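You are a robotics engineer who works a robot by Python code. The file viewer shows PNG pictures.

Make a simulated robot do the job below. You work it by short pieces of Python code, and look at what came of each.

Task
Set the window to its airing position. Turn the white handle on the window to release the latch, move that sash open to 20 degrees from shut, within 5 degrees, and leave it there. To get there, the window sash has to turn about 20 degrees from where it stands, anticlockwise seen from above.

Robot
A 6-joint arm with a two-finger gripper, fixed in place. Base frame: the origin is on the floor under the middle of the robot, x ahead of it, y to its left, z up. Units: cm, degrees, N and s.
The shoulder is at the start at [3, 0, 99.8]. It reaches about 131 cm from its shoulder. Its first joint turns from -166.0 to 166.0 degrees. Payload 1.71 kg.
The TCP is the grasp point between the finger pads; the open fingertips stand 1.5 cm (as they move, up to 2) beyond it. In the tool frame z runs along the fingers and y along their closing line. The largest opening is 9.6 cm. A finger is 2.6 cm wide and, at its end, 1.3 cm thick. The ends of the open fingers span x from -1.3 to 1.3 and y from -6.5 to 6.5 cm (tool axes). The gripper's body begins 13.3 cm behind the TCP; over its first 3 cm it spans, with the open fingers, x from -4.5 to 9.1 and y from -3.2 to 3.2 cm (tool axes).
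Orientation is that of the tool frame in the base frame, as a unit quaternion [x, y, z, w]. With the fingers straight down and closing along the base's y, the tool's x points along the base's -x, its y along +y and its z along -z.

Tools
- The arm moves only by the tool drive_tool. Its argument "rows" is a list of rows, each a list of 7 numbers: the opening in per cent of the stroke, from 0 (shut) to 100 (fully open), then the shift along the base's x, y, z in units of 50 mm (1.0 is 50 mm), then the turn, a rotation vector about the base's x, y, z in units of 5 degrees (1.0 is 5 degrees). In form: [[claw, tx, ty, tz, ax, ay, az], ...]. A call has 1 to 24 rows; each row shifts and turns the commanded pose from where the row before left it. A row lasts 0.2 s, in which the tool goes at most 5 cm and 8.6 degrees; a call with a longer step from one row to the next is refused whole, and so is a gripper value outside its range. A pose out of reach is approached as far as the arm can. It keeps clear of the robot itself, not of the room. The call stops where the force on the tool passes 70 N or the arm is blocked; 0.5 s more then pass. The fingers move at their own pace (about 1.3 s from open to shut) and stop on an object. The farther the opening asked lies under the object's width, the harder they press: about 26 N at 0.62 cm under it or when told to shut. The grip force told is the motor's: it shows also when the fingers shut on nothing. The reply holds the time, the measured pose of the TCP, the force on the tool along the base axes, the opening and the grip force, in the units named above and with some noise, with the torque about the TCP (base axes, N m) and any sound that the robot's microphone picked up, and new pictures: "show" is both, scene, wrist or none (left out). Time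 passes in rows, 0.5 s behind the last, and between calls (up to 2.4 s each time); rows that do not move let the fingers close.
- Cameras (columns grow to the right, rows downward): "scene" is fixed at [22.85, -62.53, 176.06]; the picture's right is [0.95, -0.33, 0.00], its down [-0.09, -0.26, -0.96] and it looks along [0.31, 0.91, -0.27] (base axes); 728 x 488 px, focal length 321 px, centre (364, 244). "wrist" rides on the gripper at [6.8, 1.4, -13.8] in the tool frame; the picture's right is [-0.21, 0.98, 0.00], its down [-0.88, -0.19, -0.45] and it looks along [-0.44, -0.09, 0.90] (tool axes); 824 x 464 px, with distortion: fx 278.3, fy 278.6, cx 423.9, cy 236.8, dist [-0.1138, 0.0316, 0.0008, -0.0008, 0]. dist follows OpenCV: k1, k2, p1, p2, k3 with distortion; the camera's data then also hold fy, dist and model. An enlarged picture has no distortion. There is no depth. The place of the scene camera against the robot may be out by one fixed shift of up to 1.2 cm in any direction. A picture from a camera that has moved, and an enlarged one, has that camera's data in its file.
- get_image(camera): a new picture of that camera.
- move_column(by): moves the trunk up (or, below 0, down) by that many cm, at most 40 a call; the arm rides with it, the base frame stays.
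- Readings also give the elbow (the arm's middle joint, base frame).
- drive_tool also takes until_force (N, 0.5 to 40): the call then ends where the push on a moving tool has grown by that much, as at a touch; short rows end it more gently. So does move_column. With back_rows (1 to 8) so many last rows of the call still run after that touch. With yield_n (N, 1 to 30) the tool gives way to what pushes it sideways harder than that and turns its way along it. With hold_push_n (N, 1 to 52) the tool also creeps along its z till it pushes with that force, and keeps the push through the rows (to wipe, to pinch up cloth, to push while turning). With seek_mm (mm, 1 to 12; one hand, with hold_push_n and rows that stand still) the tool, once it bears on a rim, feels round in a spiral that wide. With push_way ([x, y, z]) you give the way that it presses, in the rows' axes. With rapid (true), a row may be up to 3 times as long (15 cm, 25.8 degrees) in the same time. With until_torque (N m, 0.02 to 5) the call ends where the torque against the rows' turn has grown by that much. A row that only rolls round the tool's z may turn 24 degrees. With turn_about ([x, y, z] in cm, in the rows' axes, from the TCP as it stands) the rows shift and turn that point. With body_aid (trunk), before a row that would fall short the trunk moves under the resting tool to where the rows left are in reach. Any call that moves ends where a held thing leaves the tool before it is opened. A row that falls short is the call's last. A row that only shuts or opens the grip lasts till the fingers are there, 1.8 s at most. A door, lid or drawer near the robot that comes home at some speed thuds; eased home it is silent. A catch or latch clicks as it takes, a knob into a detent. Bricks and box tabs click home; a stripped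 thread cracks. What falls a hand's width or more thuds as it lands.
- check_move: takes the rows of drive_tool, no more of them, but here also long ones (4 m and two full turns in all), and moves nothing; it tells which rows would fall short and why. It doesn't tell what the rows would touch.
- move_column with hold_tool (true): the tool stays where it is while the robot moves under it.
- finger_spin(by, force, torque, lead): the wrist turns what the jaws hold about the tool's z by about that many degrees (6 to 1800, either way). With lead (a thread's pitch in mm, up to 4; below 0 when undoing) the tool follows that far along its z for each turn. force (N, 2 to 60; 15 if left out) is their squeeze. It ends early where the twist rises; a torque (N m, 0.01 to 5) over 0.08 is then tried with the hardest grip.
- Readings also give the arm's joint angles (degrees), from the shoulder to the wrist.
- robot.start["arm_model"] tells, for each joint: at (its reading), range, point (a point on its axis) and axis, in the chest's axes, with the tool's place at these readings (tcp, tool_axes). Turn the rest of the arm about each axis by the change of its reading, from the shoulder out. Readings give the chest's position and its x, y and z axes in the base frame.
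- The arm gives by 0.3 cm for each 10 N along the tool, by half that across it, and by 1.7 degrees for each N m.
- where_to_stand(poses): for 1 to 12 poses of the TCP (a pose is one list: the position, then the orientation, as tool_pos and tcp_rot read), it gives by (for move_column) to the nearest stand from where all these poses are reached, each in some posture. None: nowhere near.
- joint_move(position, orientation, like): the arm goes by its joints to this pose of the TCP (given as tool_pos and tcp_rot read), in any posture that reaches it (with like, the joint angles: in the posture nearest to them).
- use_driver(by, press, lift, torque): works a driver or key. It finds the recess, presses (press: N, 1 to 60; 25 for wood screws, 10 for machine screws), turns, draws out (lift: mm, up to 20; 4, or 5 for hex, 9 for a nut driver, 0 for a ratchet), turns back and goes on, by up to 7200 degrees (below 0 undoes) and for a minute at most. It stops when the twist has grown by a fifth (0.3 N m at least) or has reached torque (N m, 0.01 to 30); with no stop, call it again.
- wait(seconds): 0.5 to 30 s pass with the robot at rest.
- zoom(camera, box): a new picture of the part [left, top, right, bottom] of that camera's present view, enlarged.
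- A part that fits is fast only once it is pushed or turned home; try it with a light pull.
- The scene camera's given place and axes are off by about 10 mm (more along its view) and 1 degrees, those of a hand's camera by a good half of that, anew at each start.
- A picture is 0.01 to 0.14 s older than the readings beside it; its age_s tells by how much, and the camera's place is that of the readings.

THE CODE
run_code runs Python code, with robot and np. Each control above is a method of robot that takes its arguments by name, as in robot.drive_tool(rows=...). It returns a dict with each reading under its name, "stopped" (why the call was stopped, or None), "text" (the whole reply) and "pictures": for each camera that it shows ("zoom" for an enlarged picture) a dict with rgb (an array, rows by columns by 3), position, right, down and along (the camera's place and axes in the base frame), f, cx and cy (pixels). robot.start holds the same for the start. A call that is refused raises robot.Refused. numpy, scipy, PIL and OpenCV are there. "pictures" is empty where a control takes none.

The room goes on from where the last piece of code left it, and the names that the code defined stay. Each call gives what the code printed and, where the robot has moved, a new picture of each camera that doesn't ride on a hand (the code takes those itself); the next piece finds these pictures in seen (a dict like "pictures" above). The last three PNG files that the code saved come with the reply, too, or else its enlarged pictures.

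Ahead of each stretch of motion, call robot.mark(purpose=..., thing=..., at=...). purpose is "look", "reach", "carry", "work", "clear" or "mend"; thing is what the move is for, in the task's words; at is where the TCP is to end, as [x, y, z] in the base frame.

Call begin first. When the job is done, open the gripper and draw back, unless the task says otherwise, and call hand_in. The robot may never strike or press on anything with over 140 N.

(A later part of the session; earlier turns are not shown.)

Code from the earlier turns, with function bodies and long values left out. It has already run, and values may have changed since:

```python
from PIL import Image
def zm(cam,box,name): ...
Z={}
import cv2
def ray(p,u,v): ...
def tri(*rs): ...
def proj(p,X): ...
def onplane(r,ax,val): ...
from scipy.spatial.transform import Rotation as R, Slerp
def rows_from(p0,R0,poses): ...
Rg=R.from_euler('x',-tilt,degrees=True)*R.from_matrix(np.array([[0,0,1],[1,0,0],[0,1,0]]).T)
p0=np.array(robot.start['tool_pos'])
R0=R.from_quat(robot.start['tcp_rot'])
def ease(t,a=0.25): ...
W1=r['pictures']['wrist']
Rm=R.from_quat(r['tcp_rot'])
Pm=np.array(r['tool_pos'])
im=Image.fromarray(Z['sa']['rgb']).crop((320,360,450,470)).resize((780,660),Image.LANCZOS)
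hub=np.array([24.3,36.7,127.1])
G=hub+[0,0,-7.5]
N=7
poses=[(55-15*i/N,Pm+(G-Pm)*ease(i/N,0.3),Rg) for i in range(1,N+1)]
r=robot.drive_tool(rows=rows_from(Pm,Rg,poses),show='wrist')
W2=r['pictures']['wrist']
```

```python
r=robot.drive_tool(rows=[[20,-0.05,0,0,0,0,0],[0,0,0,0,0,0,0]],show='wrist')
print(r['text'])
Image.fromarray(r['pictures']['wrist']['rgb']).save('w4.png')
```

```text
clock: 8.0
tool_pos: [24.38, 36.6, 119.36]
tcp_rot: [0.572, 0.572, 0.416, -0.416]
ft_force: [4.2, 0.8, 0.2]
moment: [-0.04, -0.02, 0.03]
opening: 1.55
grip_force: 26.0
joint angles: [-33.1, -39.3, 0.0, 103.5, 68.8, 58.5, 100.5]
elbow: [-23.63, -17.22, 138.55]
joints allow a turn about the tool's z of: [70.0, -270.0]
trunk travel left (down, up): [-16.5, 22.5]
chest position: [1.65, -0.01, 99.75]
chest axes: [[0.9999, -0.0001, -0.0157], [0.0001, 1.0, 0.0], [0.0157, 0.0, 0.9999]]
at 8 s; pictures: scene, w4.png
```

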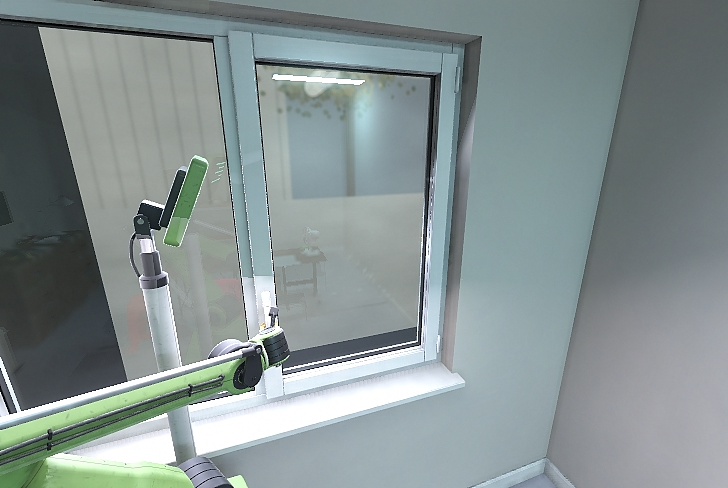

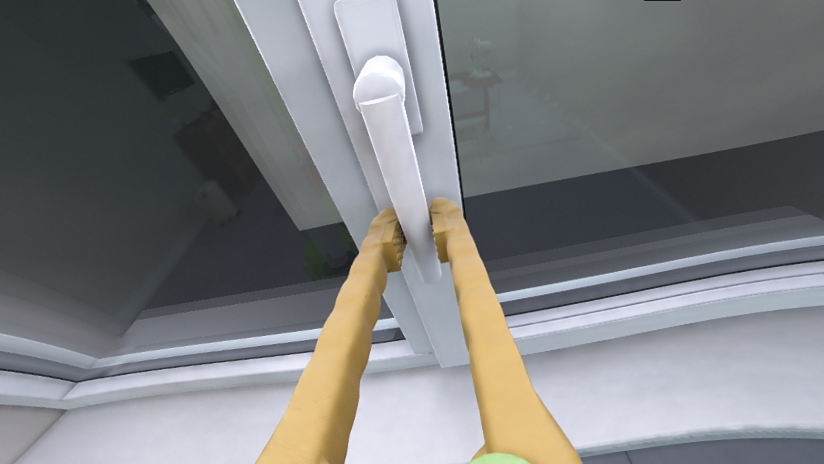

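```python
Pg=np.array(r['tool_pos']);hub=np.array([24.4,Pg[1],127.05])
Pend=hub+R.from_euler('y',-90,degrees=True).apply(Pg-hub)
robot.mark(purpose='work',thing='white window handle',at=[float(v) for v in Pend])
N=18;poses=[]
for i in range(1,N+1):
    T=R.from_euler('y',-90*ease(i/N,0.12),degrees=True);poses.append((0,hub+T.apply(Pg-hub),T*Rg))
r=robot.drive_tool(rows=rows_from(Pg,Rg,poses),until_force=26,show='wrist')
print(r['text'],Pend)
Image.fromarray(r['pictures']['wrist']['rgb']).save('w5.png')
print(np.degrees((R.from_quat(r['tcp_rot'])*Rg.inv()).as_rotvec()))
Z['s3']=zm('scene',[225,270,325,370],'s3')
```

```text
clock: 9.9
tool_pos: [25.04, 36.54, 119.55]
tcp_rot: [0.513, 0.623, 0.476, -0.348]
ft_force: [-14.0, 2.3, 8.3]
moment: [0.02, 0.5, 0.2]
opening: 1.69
grip_force: 26.1
joint angles: [-29.0, -33.8, 0.0, 108.2, 69.4, 59.6, 87.5]
elbow: [-21.34, -13.2, 141.22]
joints allow a turn about the tool's z of: [80.0, -260.0]
trunk travel left (down, up): [-16.5, 22.5]
chest position: [-1.59, 0.07, 99.7]
chest axes: [[0.9999, 0.0001, 0.0166], [-0.0001, 1.0, 0.0], [-0.0166, 0.0, 0.9999]]
stopped in row 5: the force on the tool changed by as much as was asked; the commanded pose now lies on the row's line, as far along as the tool got [ 32.09  36.6  127.03]
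[ -0.0889061  -13.66942709   1.11781245]
s3 {'position': array([ 22.85, -62.53, 176.06]), 'right': array([ 0.9453, -0.3262,  0.    ]), 'down': array([-0.0886, -0.2569, -0.9624]), 'along': array([ 0.3139,  0.9097, -0.2717]), 'f': 1567.3, 'cx': 798.3, 'cy': -126.9, 'age_s': 0.077} (488, 728, 3)
at 10 s; pictures: scene, w5.png, s3.png
```

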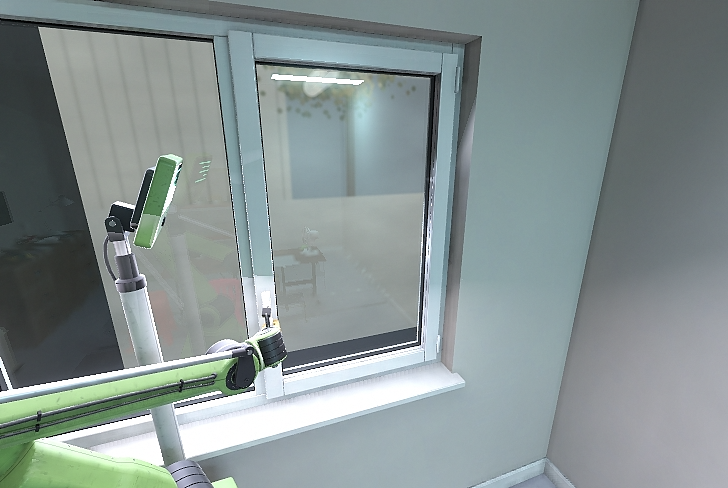

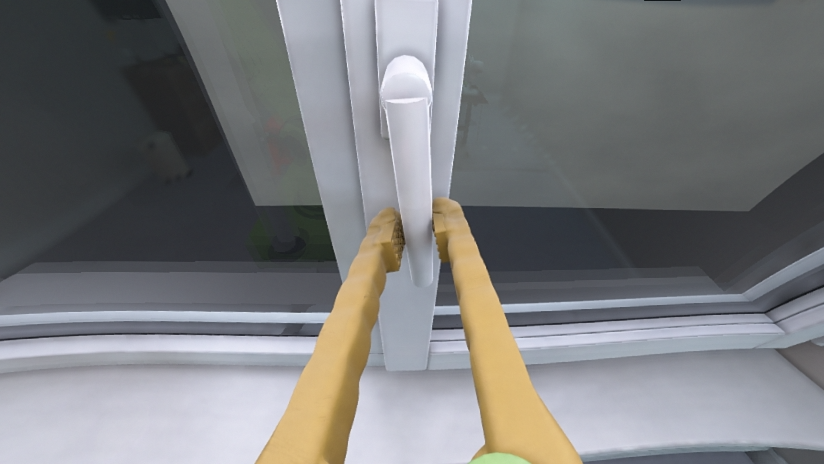

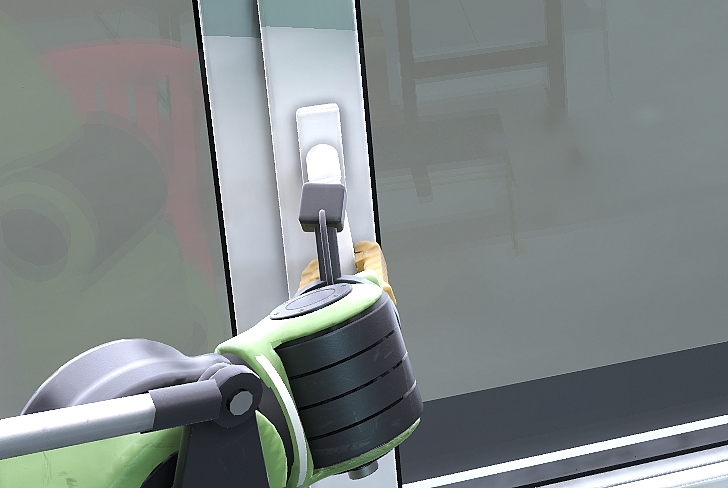

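```python
q=robot.get_image(camera='wrist');print(q['text'])
Z['w5']=zm('wrist',[300,40,540,300],'w5z')
Z['w5h']=zm('wrist',[350,40,470,150],'w5h')
```

```text
taken
w5z {'position': array([ 24.06,  25.65, 130.2 ]), 'right': array([ 0.998 , -0.0483,  0.0407]), 'down': array([-0.0043, -0.6948, -0.7192]), 'along': array([ 0.0629,  0.7176, -0.6936]), 'f': 462.4, 'cx': 418.5, 'cy': 352.2, 'age_s': 0.026} (460, 824, 3)
w5h {'position': array([ 24.06,  25.65, 130.2 ]), 'right': array([ 0.998 , -0.0483,  0.0407]), 'down': array([-0.0043, -0.6948, -0.7192]), 'along': array([ 0.0629,  0.7176, -0.6936]), 'f': 1051.2, 'cx': 467.6, 'cy': 791.3, 'age_s': 0.026} (460, 824, 3)
at 10 s; pictures: w5z.png, w5h.png
```

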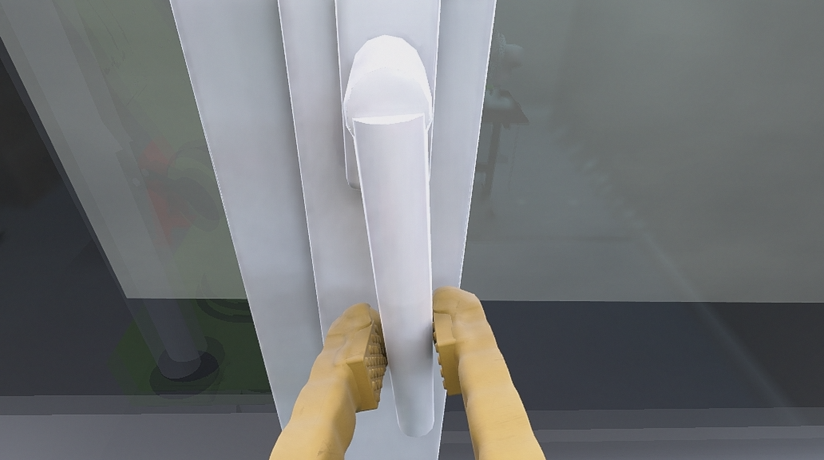

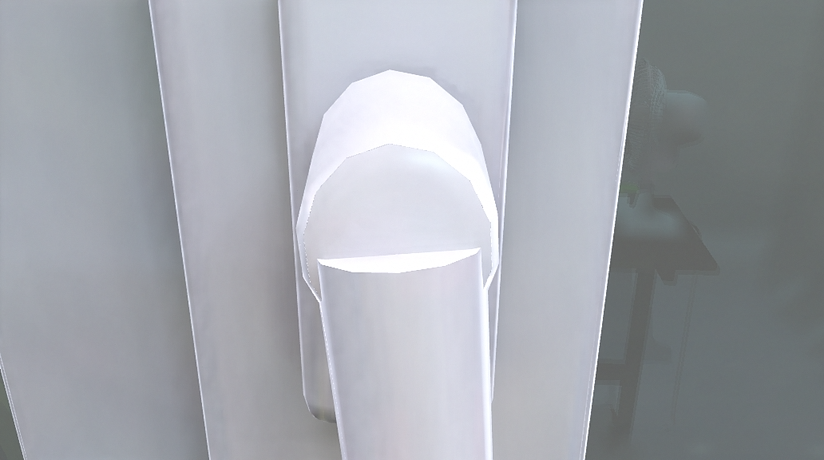

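```python
a=onplane(ray(Z['w5'],389,117),1,36.2);b=onplane(ray(Z['w5'],416,436),1,36.2)
print(a,b,np.degrees(np.arctan2(b[0]-a[0],a[2]-b[2])))
print([onplane(ray(Z['w5h'],*uv),1,36.2) for uv in [(319,260),(480,248)]])
r=robot.wait(seconds=0.5);print(r['text'])
```

```text
[ 24.07  36.2  126.95] [ 25.07  36.2  115.51] 4.995674241508175
[array([ 23.31,  36.2 , 126.91]), array([ 24.81,  36.2 , 127.05])]
clock: 10.4
tool_pos: [25.04, 36.54, 119.55]
tcp_rot: [0.514, 0.623, 0.476, -0.348]
ft_force: [-14.7, 0.8, 9.0]
mean force: [-14.83, 1.4, 8.5]
moment: [0.06, 0.51, 0.18]
opening: 1.69
grip_force: 26.0
joint angles: [-29.0, -33.8, 0.0, 108.2, 69.4, 59.6, 87.5]
elbow: [-21.34, -13.2, 141.22]
trunk travel left (down, up): [-16.5, 22.5]
chest position: [-1.59, 0.07, 99.69]
chest axes: [[0.9999, 0.0001, 0.0166], [-0.0001, 1.0, 0.0001], [-0.0166, -0.0001, 0.9999]]
at 10 s; pictures: scene
```

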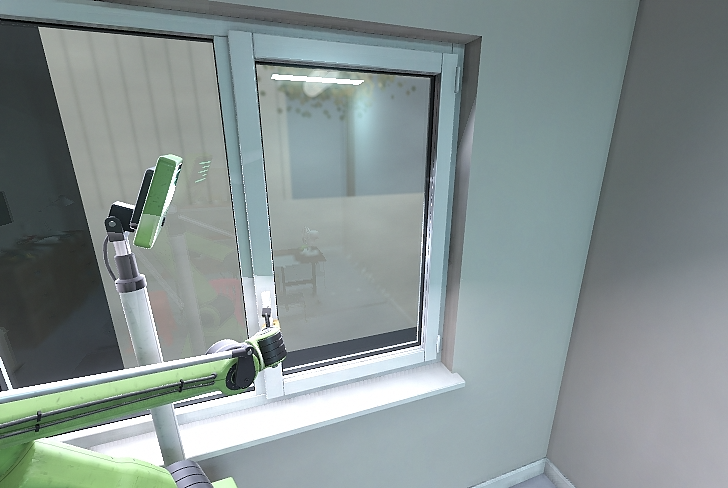

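```python
def arcP(a): return hub+R.from_euler('y',-a,degrees=True).apply(Pg-hub)
def arcR(a): return R.from_euler('y',-a,degrees=True)*Rg
angs=[(7,15),(9,15),(12,16),(15,17),(18,19),(22,22),(26,26),(30,30)]
poses=[(0,arcP(a),arcR(b)) for a,b in angs]
r=robot.drive_tool(rows=rows_from(arcP(5),arcR(15),poses),until_force=16,show='wrist')
print(r['text'])
Image.fromarray(r['pictures']['wrist']['rgb']).save('w6.png')
def st(r):
    P=np.array(r['tool_pos']);d=P-hub
    print('rot',np.degrees((R.from_quat(r['tcp_rot'])*Rg.inv()).as_rotvec()).round(1),'pos angle',np.degrees(np.arctan2(d[0],-d[2])).round(1),'rad',np.hypot(d[0],d[2]).round(2))
st(r)
```

```text
clock: 11.6
tool_pos: [25.14, 36.62, 119.63]
tcp_rot: [0.517, 0.62, 0.473, -0.352]
ft_force: [-5.6, 2.7, 7.2]
moment: [0.03, 0.56, 0.1]
opening: 1.67
grip_force: 25.9
joint angles: [-28.9, -33.6, 0.0, 108.3, 69.4, 60.0, 88.1]
elbow: [-21.29, -13.47, 141.27]
joints allow a turn about the tool's z of: [80.0, -260.0]
trunk travel left (down, up): [-16.5, 22.5]
chest position: [-1.51, 0.03, 99.69]
chest axes: [[0.9999, 0.0, 0.0158], [0.0, 1.0, 0.0002], [-0.0158, -0.0002, 0.9999]]
stopped in row 3: the force on the tool changed by as much as was asked; the commanded pose now lies on the row's line, as far along as the tool got
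rot [ -0.1 -12.9   1. ] pos angle 5.7 rad 7.46
at 12 s; pictures: scene, w6.png
```

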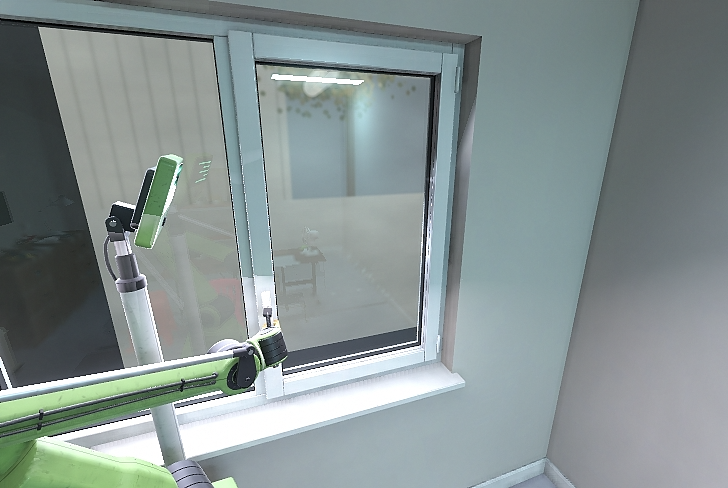

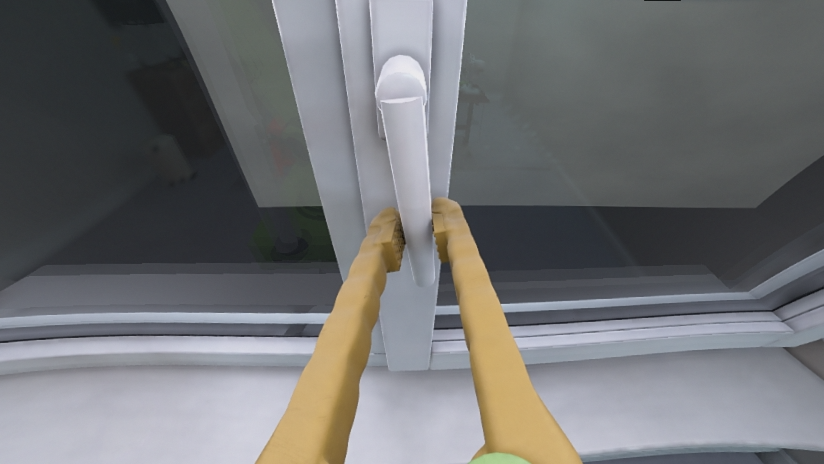

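```python
Z['w6']=zm('wrist',[300,40,540,300],'w6z')
Z['w6h']=zm('wrist',[350,40,470,150],'w6h')
Z['w6t']=zm('wrist',[360,190,480,300],'w6t')
```

```text
w6z {'position': array([ 24.3 ,  25.62, 130.13]), 'right': array([ 0.9986, -0.0449,  0.0273]), 'down': array([-0.0116, -0.6946, -0.7194]), 'along': array([ 0.0513,  0.718 , -0.6941]), 'f': 462.4, 'cx': 418.5, 'cy': 352.2, 'age_s': 0.037} (460, 824, 3)
w6h {'position': array([ 24.3 ,  25.62, 130.13]), 'right': array([ 0.9986, -0.0449,  0.0273]), 'down': array([-0.0116, -0.6946, -0.7194]), 'along': array([ 0.0513,  0.718 , -0.6941]), 'f': 1051.2, 'cx': 467.6, 'cy': 791.3, 'age_s': 0.037} (460, 824, 3)
w6t {'position': array([ 24.3 ,  25.62, 130.13]), 'right': array([ 0.9986, -0.0449,  0.0273]), 'down': array([-0.0116, -0.6946, -0.7194]), 'along': array([ 0.0513,  0.718 , -0.6941]), 'f': 1153.0, 'cx': 428.3, 'cy': 195.6, 'age_s': 0.037} (460, 824, 3)
at 12 s; pictures: w6z.png, w6h.png, w6t.png
```

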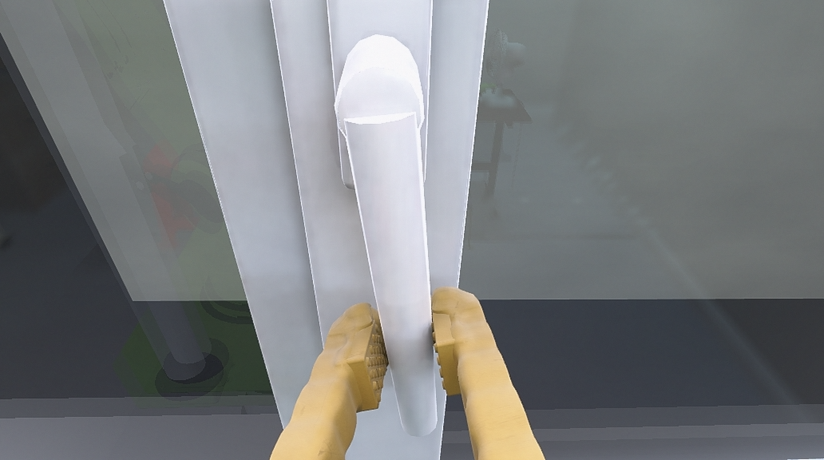

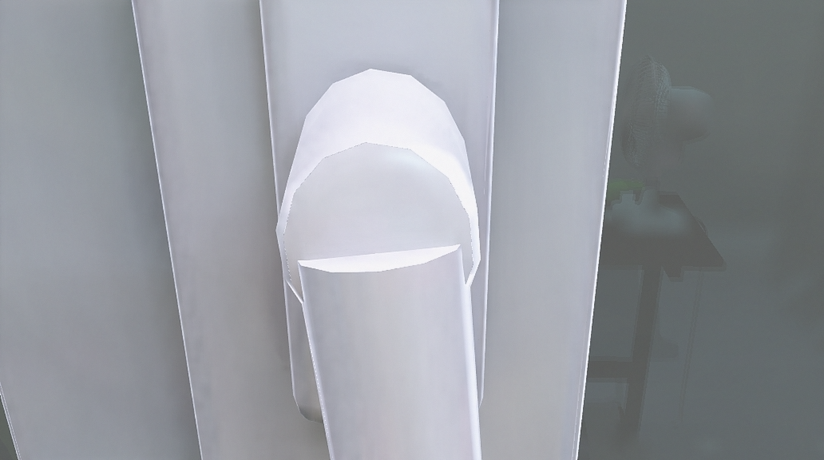

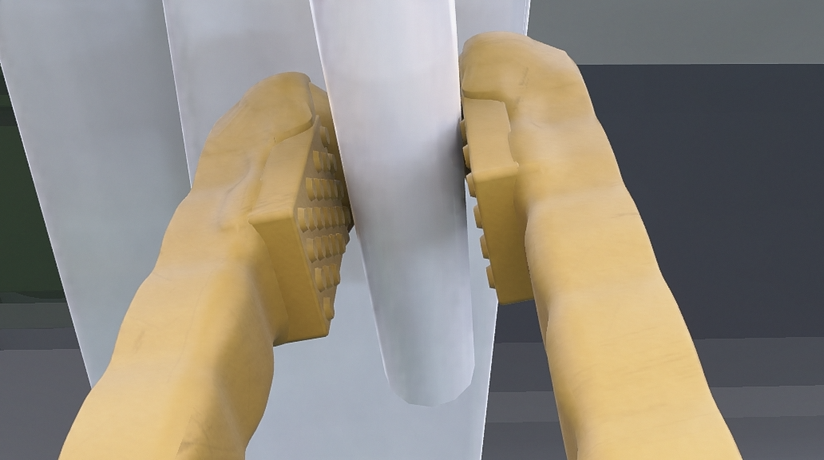

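```python
a=onplane(ray(Z['w6'],380,116),1,36.2);b=onplane(ray(Z['w6'],419,436),1,36.2)
print(a,b,np.degrees(np.arctan2(b[0]-a[0],a[2]-b[2])))
l=[onplane(ray(Z['w6h'],*uv),1,36.2) for uv in [(299,262),(459,244)]];print(l,np.degrees(np.arctan2(l[1][2]-l[0][2],l[1][0]-l[0][0])))
a=onplane(ray(Z['w3'],330.5,85.5),1,36.2);b=onplane(ray(Z['w3'],431,429),1,36.2)
print('start',a,b,np.degrees(np.arctan2(b[0]-a[0],a[2]-b[2])))
```

```text
[ 24.05  36.2  126.9 ] [ 25.2  36.2 115.4] 5.710593137499635
[array([ 23.29,  36.2 , 126.82]), array([ 24.78,  36.2 , 127.  ])] 6.888258276994938
start [ 24.32  36.2  127.05] [ 24.23  36.2  115.62] -0.45113854678728077
at 12 s; pictures: none, as the robot has not moved
```

```python
pa=[8,10,11.5,13,14.5,16,18,20,22,24.5,27,30,33,36]
poses=[(0,arcP(a),arcR(max(14,a-5))) for a in pa]
r=robot.drive_tool(rows=rows_from(arcP(6),arcR(14),poses),until_force=38,show='wrist')
print(r['text']);st(r)
Image.fromarray(r['pictures']['wrist']['rgb']).save('w7.png')
```

```text
clock: 14.8
tool_pos: [28.09, 36.56, 120.41]
tcp_rot: [0.436, 0.67, 0.547, -0.25]
ft_force: [-31.6, -0.5, -13.0]
moment: [-0.11, 0.41, 0.27]
opening: 1.45
grip_force: 25.7
joint angles: [-28.1, -32.4, 0.0, 108.9, 70.1, 55.3, 70.3]
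elbow: [-20.68, -12.78, 141.65]
joints allow a turn about the tool's z of: [100.0, -240.0]
trunk travel left (down, up): [-16.5, 22.5]
chest position: [-1.66, 0.07, 99.79]
chest axes: [[0.9998, 0.0, 0.0175], [0.0, 1.0, -0.0003], [-0.0175, 0.0003, 0.9998]]
rot [ -0.4 -31.    1.2] pos angle 29.1 rad 7.6
at 15 s; pictures: scene, w7.png
```

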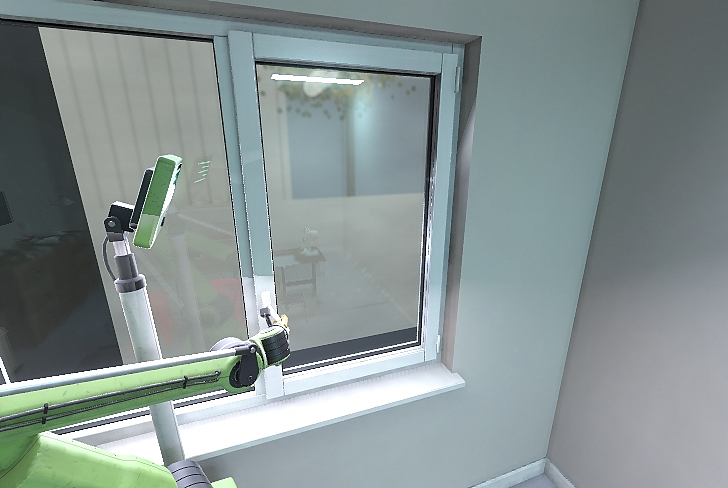

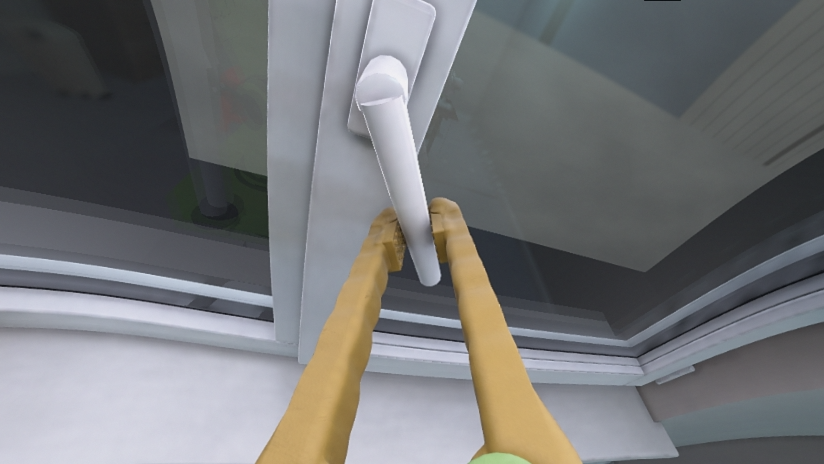

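```python
N=16
poses=[(0,arcP(36+(93.5-36)*ease(i/N,0.15)),arcR(31+(90-31)*ease(i/N,0.15))) for i in range(1,N+1)]
r=robot.drive_tool(rows=rows_from(arcP(36),arcR(31),poses),until_force=40,show='wrist')
print(r['text']);st(r)
Image.fromarray(r['pictures']['wrist']['rgb']).save('w8.png')
Z['s4']=zm('scene',[225,260,335,360],'s4')
```

```text
clock: 18.8
tool_pos: [31.78, 36.64, 126.76]
tcp_rot: [0.111, 0.706, 0.691, 0.112]
ft_force: [-13.5, -1.0, -33.2]
moment: [-0.26, 0.4, 0.11]
opening: 1.4
grip_force: 26.0
joint angles: [-28.6, -33.5, 0.0, 108.4, 88.0, 43.4, 2.1]
elbow: [-21.17, -13.18, 141.55]
joints allow a turn about the tool's z of: [170.0, -170.0]
trunk travel left (down, up): [-16.5, 22.5]
chest position: [-1.56, 0.03, 99.75]
chest axes: [[0.9999, 0.0, 0.0158], [0.0, 1.0, -0.0007], [-0.0158, 0.0007, 0.9999]]
rot [ -1.1 -89.9   0.8] pos angle 87.7 rad 7.39
s4 {'position': array([ 22.85, -62.53, 176.06]), 'right': array([ 0.9453, -0.3262,  0.    ]), 'down': array([-0.0886, -0.2569, -0.9624]), 'along': array([ 0.3139,  0.9097, -0.2717]), 'f': 1567.3, 'cx': 773.9, 'cy': -78.1, 'age_s': 0.101} (488, 728, 3)
at 19 s; pictures: scene, w8.png, s4.png
```

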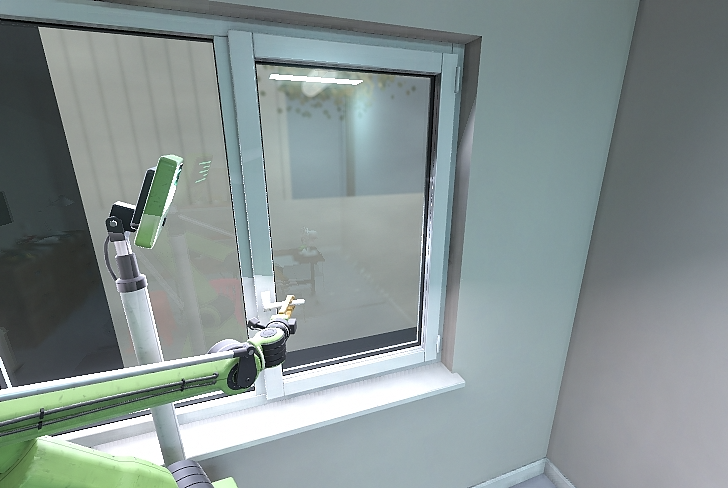

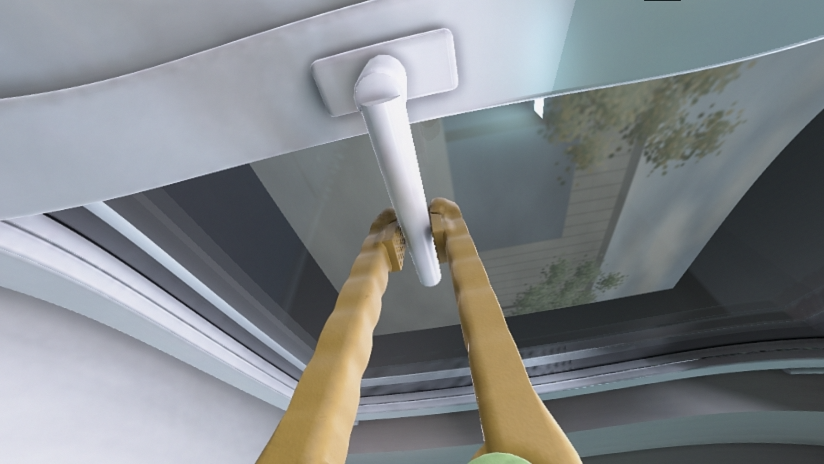

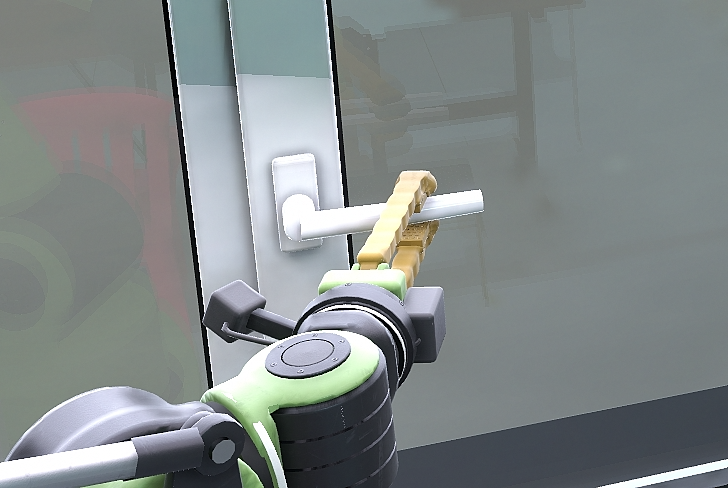

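```python
def rs(p,u,v):
    o,d=ray(p,u,v);return o+np.array([0.7,0,-1.8]),d
print(tri(rs(Z['sc'],388,95),ray(Z['wc'],382,318)),tri(rs(Z['sc'],382,196),ray(Z['wc'],360,228)))
hinge=np.array([91.6,40.1,0]);P9=np.array(r['tool_pos']);R9=arcR(90)
def sP(a): return hinge+R.from_euler('z',a,degrees=True).apply(P9-hinge)
def sR(a): return R.from_euler('z',a,degrees=True)*R9
print(robot.check_move(rows=rows_from(P9,R9,[(0,sP(a),sR(a)) for a in (5,10,15,20,22)]))['text'])
robot.mark(purpose='work',thing='window sash',at=[float(v) for v in sP(20)])
rel=np.array([-0.12,0,-0.45])
poses=[(0,sP(a)+rel*k,sR(a)) for a,k in [(0.1,0.6),(0.4,1),(0.8,1),(1.25,1),(1.7,1),(2.15,1),(2.6,1),(3,1)]]
r=robot.drive_tool(rows=rows_from(P9,R9,poses),until_force=36,show='wrist')
print(r['text'],sP(3))
Image.fromarray(r['pictures']['wrist']['rgb']).save('w9.png')
```

```text
(array([ 92.2 ,  40.16, 100.39]), [0.17, 0.17]) (array([92.24, 40.12, 92.38]), [0.2, 0.2])
every row is in reach
clock: 20.8
tool_pos: [32.05, 33.4, 126.74]
tcp_rot: [0.092, 0.705, 0.697, 0.095]
ft_force: [-5.7, -0.6, -11.6]
moment: [-0.15, 0.18, 0.01]
opening: 1.4
grip_force: 26.1
joint angles: [-20.4, -33.4, 0.0, 108.8, 89.0, 54.5, 1.0]
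elbow: [-22.61, -9.7, 141.49]
joints allow a turn about the tool's z of: [170.0, -170.0]
trunk travel left (down, up): [-16.5, 22.5]
chest position: [-1.55, -0.01, 99.75]
chest axes: [[0.9999, 0.0, 0.0156], [0.0, 1.0, -0.0002], [-0.0156, 0.0002, 0.9999]] [ 32.04306364  33.51400491 126.76      ]
at 21 s; pictures: scene, w9.png
```

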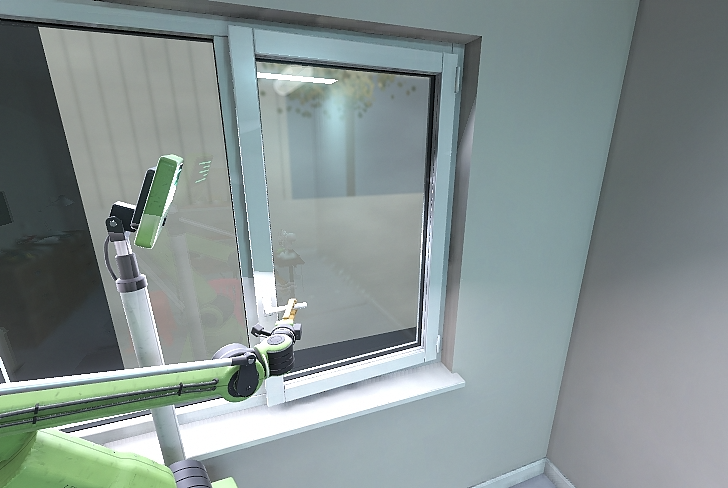

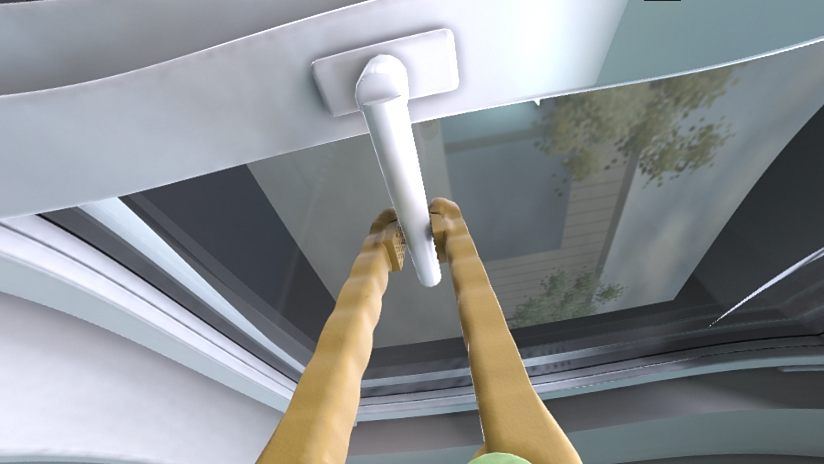

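```python
hinge=np.array([92.0,40.1,0])
N=18
poses=[(0,sP(3+17*ease(i/N,0.25))+np.array([0,0,-0.25])*min(1,i/3),sR(3+17*ease(i/N,0.25))) for i in range(1,N+1)]
r=robot.drive_tool(rows=rows_from(sP(3),sR(3),poses),show='wrist')
print(r['text'],sP(20))
Image.fromarray(r['pictures']['wrist']['rgb']).save('w10.png')
Z['s5']=zm('scene',[230,300,470,470],'s5')
Z['s6']=zm('scene',[210,0,480,130],'s6')
```

```text
clock: 24.7
tool_pos: [36.95, 16.17, 126.66]
tcp_rot: [-0.013, 0.709, 0.705, -0.009]
ft_force: [-6.6, -2.7, 3.4]
moment: [-0.1, 0.28, 0.13]
opening: 1.36
grip_force: 26.1
joint angles: [14.6, -18.4, 0.0, 116.0, 89.6, 106.4, -0.6]
elbow: [-12.45, 3.85, 147.13]
joints allow a turn about the tool's z of: [170.0, -170.0]
trunk travel left (down, up): [-16.5, 22.5]
chest position: [0.13, -0.08, 99.78]
chest axes: [[1.0, 0.0, -0.0017], [0.0, 1.0, 0.0002], [0.0017, -0.0002, 1.0]] [ 36.59510007  16.2522105  126.76      ]
s5 {'position': array([ 22.85, -62.53, 176.06]), 'right': array([ 0.9453, -0.3262,  0.    ]), 'down': array([-0.0886, -0.2569, -0.9624]), 'along': array([ 0.3139,  0.9097, -0.2717]), 'f': 921.9, 'cx': 404.2, 'cy': -160.8, 'age_s': 0.079} (488, 728, 3)
s6 {'position': array([ 22.85, -62.53, 176.06]), 'right': array([ 0.9453, -0.3262,  0.    ]), 'down': array([-0.0886, -0.2569, -0.9624]), 'along': array([ 0.3139,  0.9097, -0.2717]), 'f': 865.9, 'cx': 415.2, 'cy': 657.9, 'age_s': 0.079} (488, 728, 3)
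at 25 s; pictures: scene, w10.png, s5.png, s6.png
```

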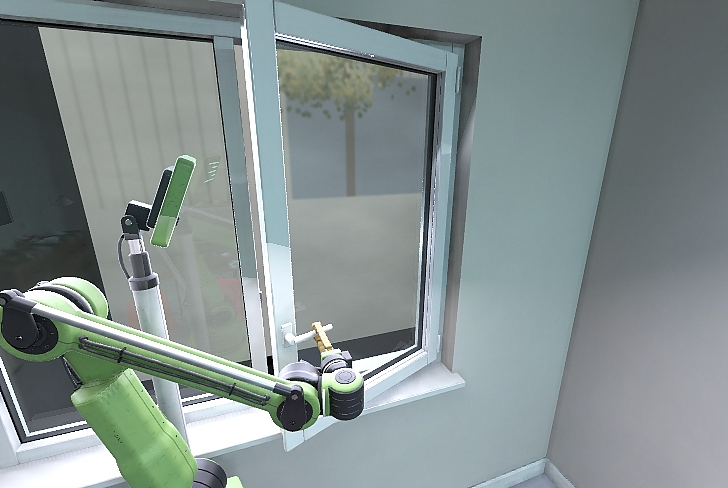

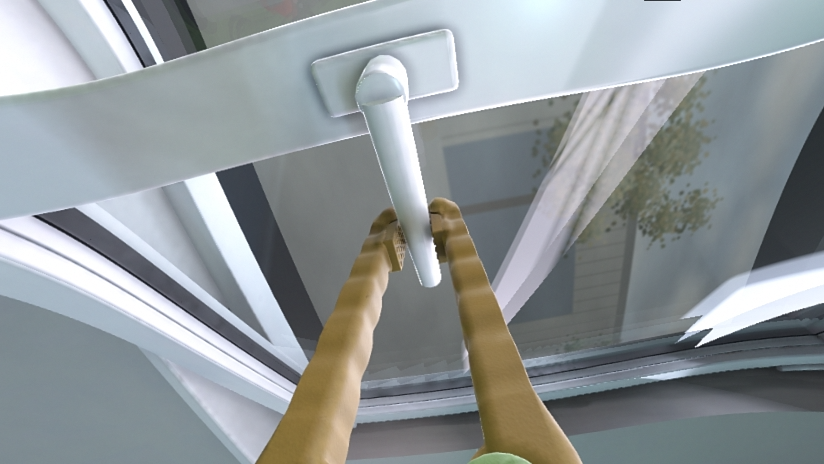

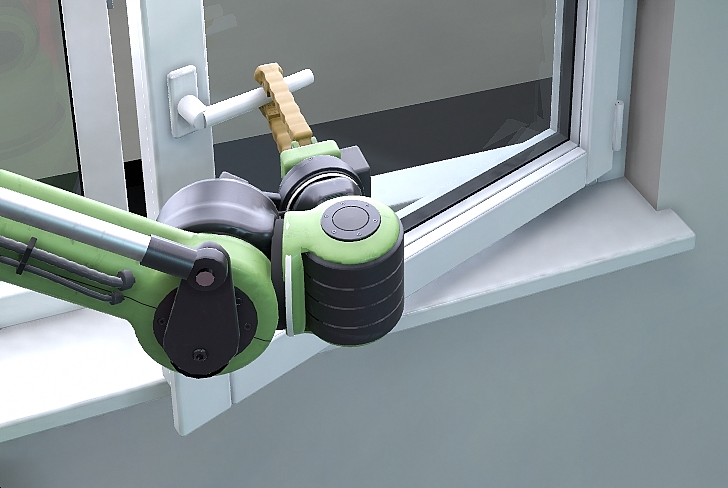

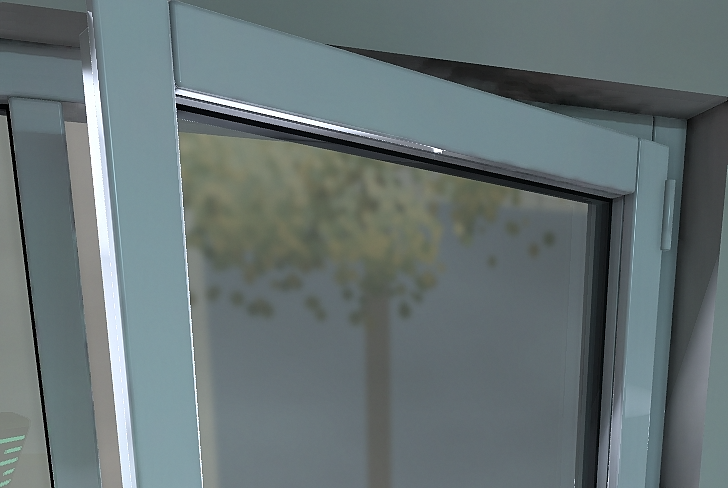

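```python
c0=onplane(rs(Z['sb'],240,342),1,40.7)
def sash_angle(p,uv):
    c=onplane(rs(p,*uv),2,c0[2]);a=c0-hinge;b=c-hinge
    return c,np.hypot(*a[:2]).round(1),np.hypot(*b[:2]).round(1),np.degrees(np.arctan2(a[0]*b[1]-a[1]*b[0],a[:2]@b[:2])).round(1)
m=sash_angle(Z['s5'],(184,435));print(c0,m)
Pa=np.array(r['tool_pos']);Ra=sR(20);Pb=Pa+[6.5,-12,0]
N=9
poses=[(60,Pa,Ra)]+[(min(100,60+10*i),Pa+(Pb-Pa)*ease(i/N,0.3),R.from_euler('z',-18*ease(i/N,0.3),degrees=True)*Ra) for i in range(1,N+1)]
rows=rows_from(Pa,Ra,poses)
t=robot.check_move(rows=rows)['text'];print(t)
if abs(m[3]-20)<2 and 'every row is in reach' in t:
    robot.mark(purpose='clear',thing='white window handle',at=[float(v) for v in Pb])
    r=robot.drive_tool(rows=rows,show='wrist');print(r['text'])
    Image.fromarray(r['pictures']['wrist']['rgb']).save('w11.png')
    Z['s7']=zm('scene',[230,300,470,470],'s7')
    Z['s8']=zm('scene',[210,0,480,130],'s8')
```

```text
[21.95 40.7  88.27] (array([26.52, 16.52, 88.27]), np.float64(70.1), np.float64(69.6), np.float64(20.3))
every row is in reach
clock: 28.2
tool_pos: [43.76, 4.27, 126.71]
tcp_rot: [0.095, 0.702, 0.699, 0.1]
ft_force: [1.1, -0.3, 0.2]
moment: [-0.01, 0.03, -0.01]
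opening: 9.55
grip_force: 0.0
joint angles: [32.1, -15.9, 0.0, 116.4, 90.0, 106.2, -1.3]
elbow: [-8.61, 7.5, 147.74]
joints allow a turn about the tool's z of: [170.0, -170.0]
trunk travel left (down, up): [-16.5, 22.5]
chest position: [1.64, 0.08, 99.67]
chest axes: [[0.9999, 0.0, -0.0155], [0.0, 1.0, 0.0], [0.0155, 0.0, 0.9999]]
s7 {'position': array([ 22.85, -62.53, 176.06]), 'right': array([ 0.9453, -0.3262,  0.    ]), 'down': array([-0.0886, -0.2569, -0.9624]), 'along': array([ 0.3139,  0.9097, -0.2717]), 'f': 921.9, 'cx': 404.2, 'cy': -160.8, 'age_s': 0.052} (488, 728, 3)
s8 {'position': array([ 22.85, -62.53, 176.06]), 'right': array([ 0.9453, -0.3262,  0.    ]), 'down': array([-0.0886, -0.2569, -0.9624]), 'along': array([ 0.3139,  0.9097, -0.2717]), 'f': 865.9, 'cx': 415.2, 'cy': 657.9, 'age_s': 0.052} (488, 728, 3)
at 28 s; pictures: scene, w11.png, s7.png, s8.png
```

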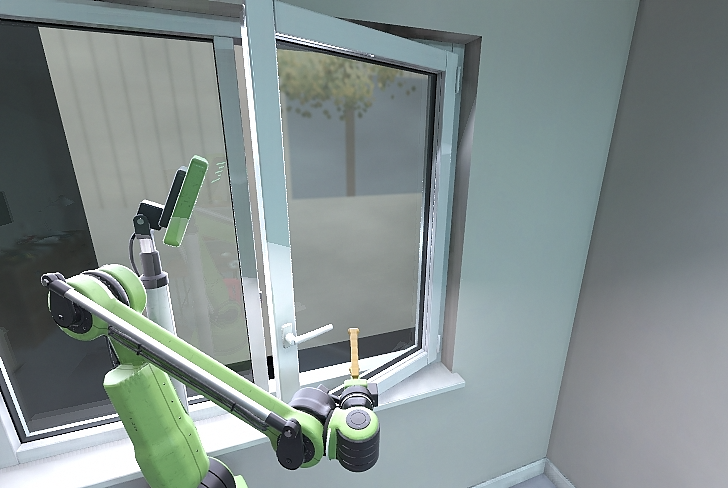

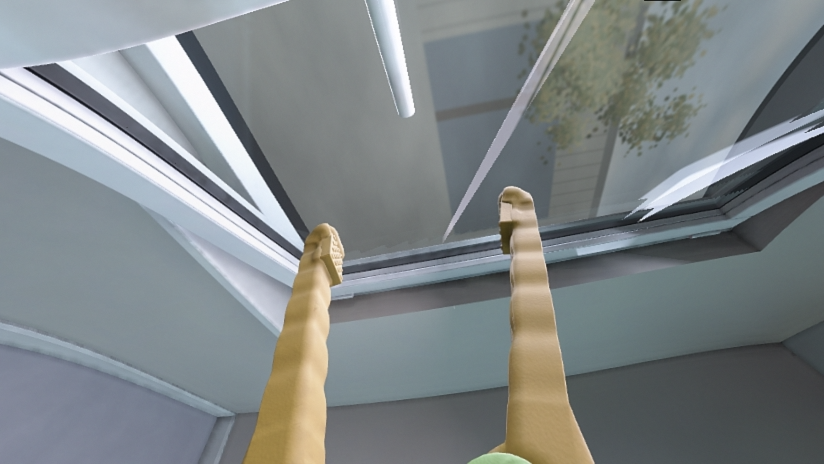

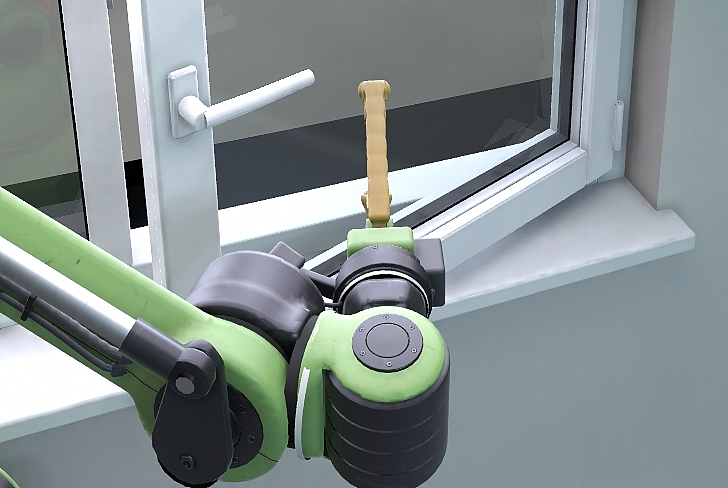

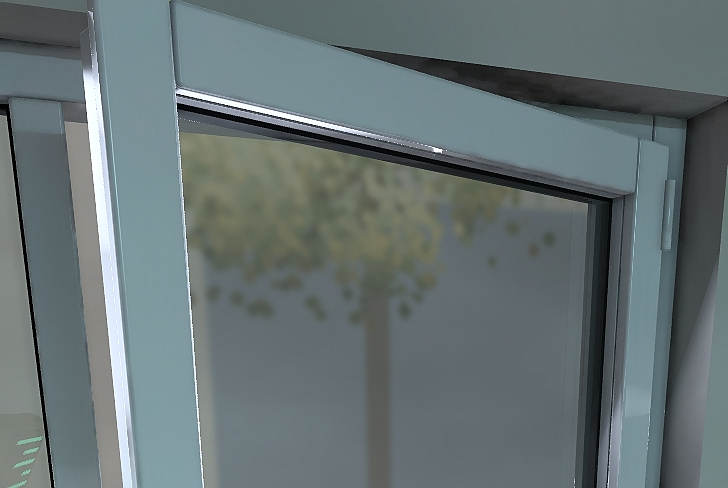

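```python
robot.wait(seconds=2)
Z['s9']=zm('scene',[230,300,470,470],'s9')
g=lambda p:cv2.cvtColor(p['rgb'],cv2.COLOR_RGB2GRAY)
T=g(Z['s5'])[55:145,155:225]
for k in('s7','s9'):
    print(k,cv2.minMaxLoc(cv2.matchTemplate(g(Z[k]),T,cv2.TM_CCOEFF_NORMED))[1::2],'was (155,55)')
```

```text
s9 {'position': array([ 22.85, -62.53, 176.06]), 'right': array([ 0.9453, -0.3262,  0.    ]), 'down': array([-0.0886, -0.2569, -0.9624]), 'along': array([ 0.3139,  0.9097, -0.2717]), 'f': 921.9, 'cx': 404.2, 'cy': -160.8, 'age_s': 0.054} (488, 728, 3)
s7 (0.9272576570510864, (156, 56)) was (155,55)
s9 (0.9270402789115906, (156, 56)) was (155,55)
at 30 s; pictures: scene, s9.png
```

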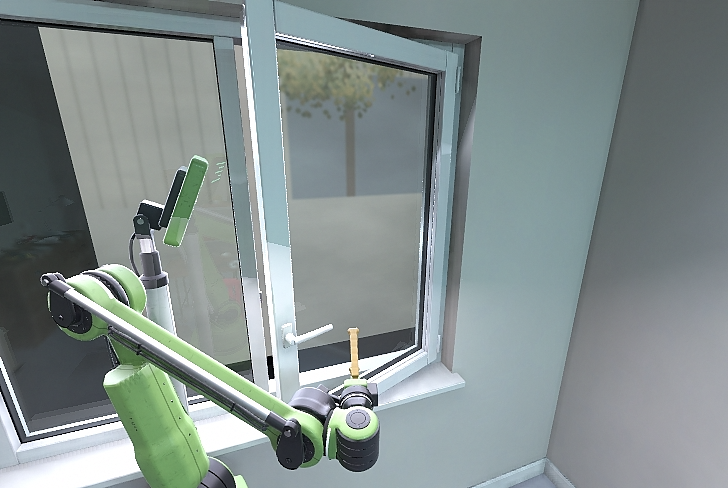

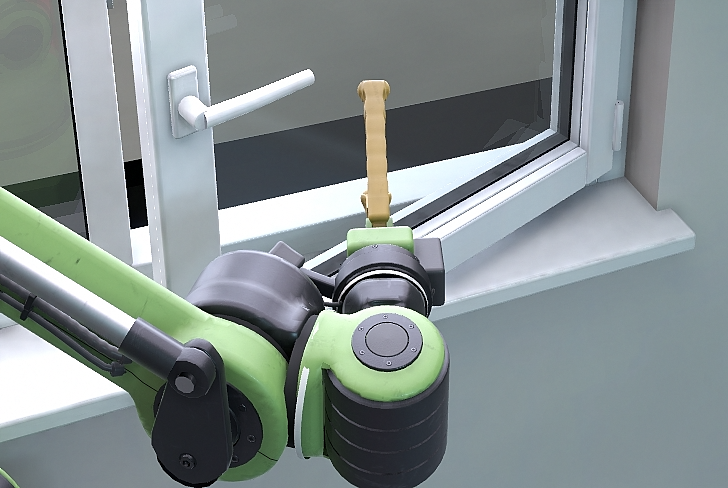

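Request:
hand_in()

```text
Handed in.
```

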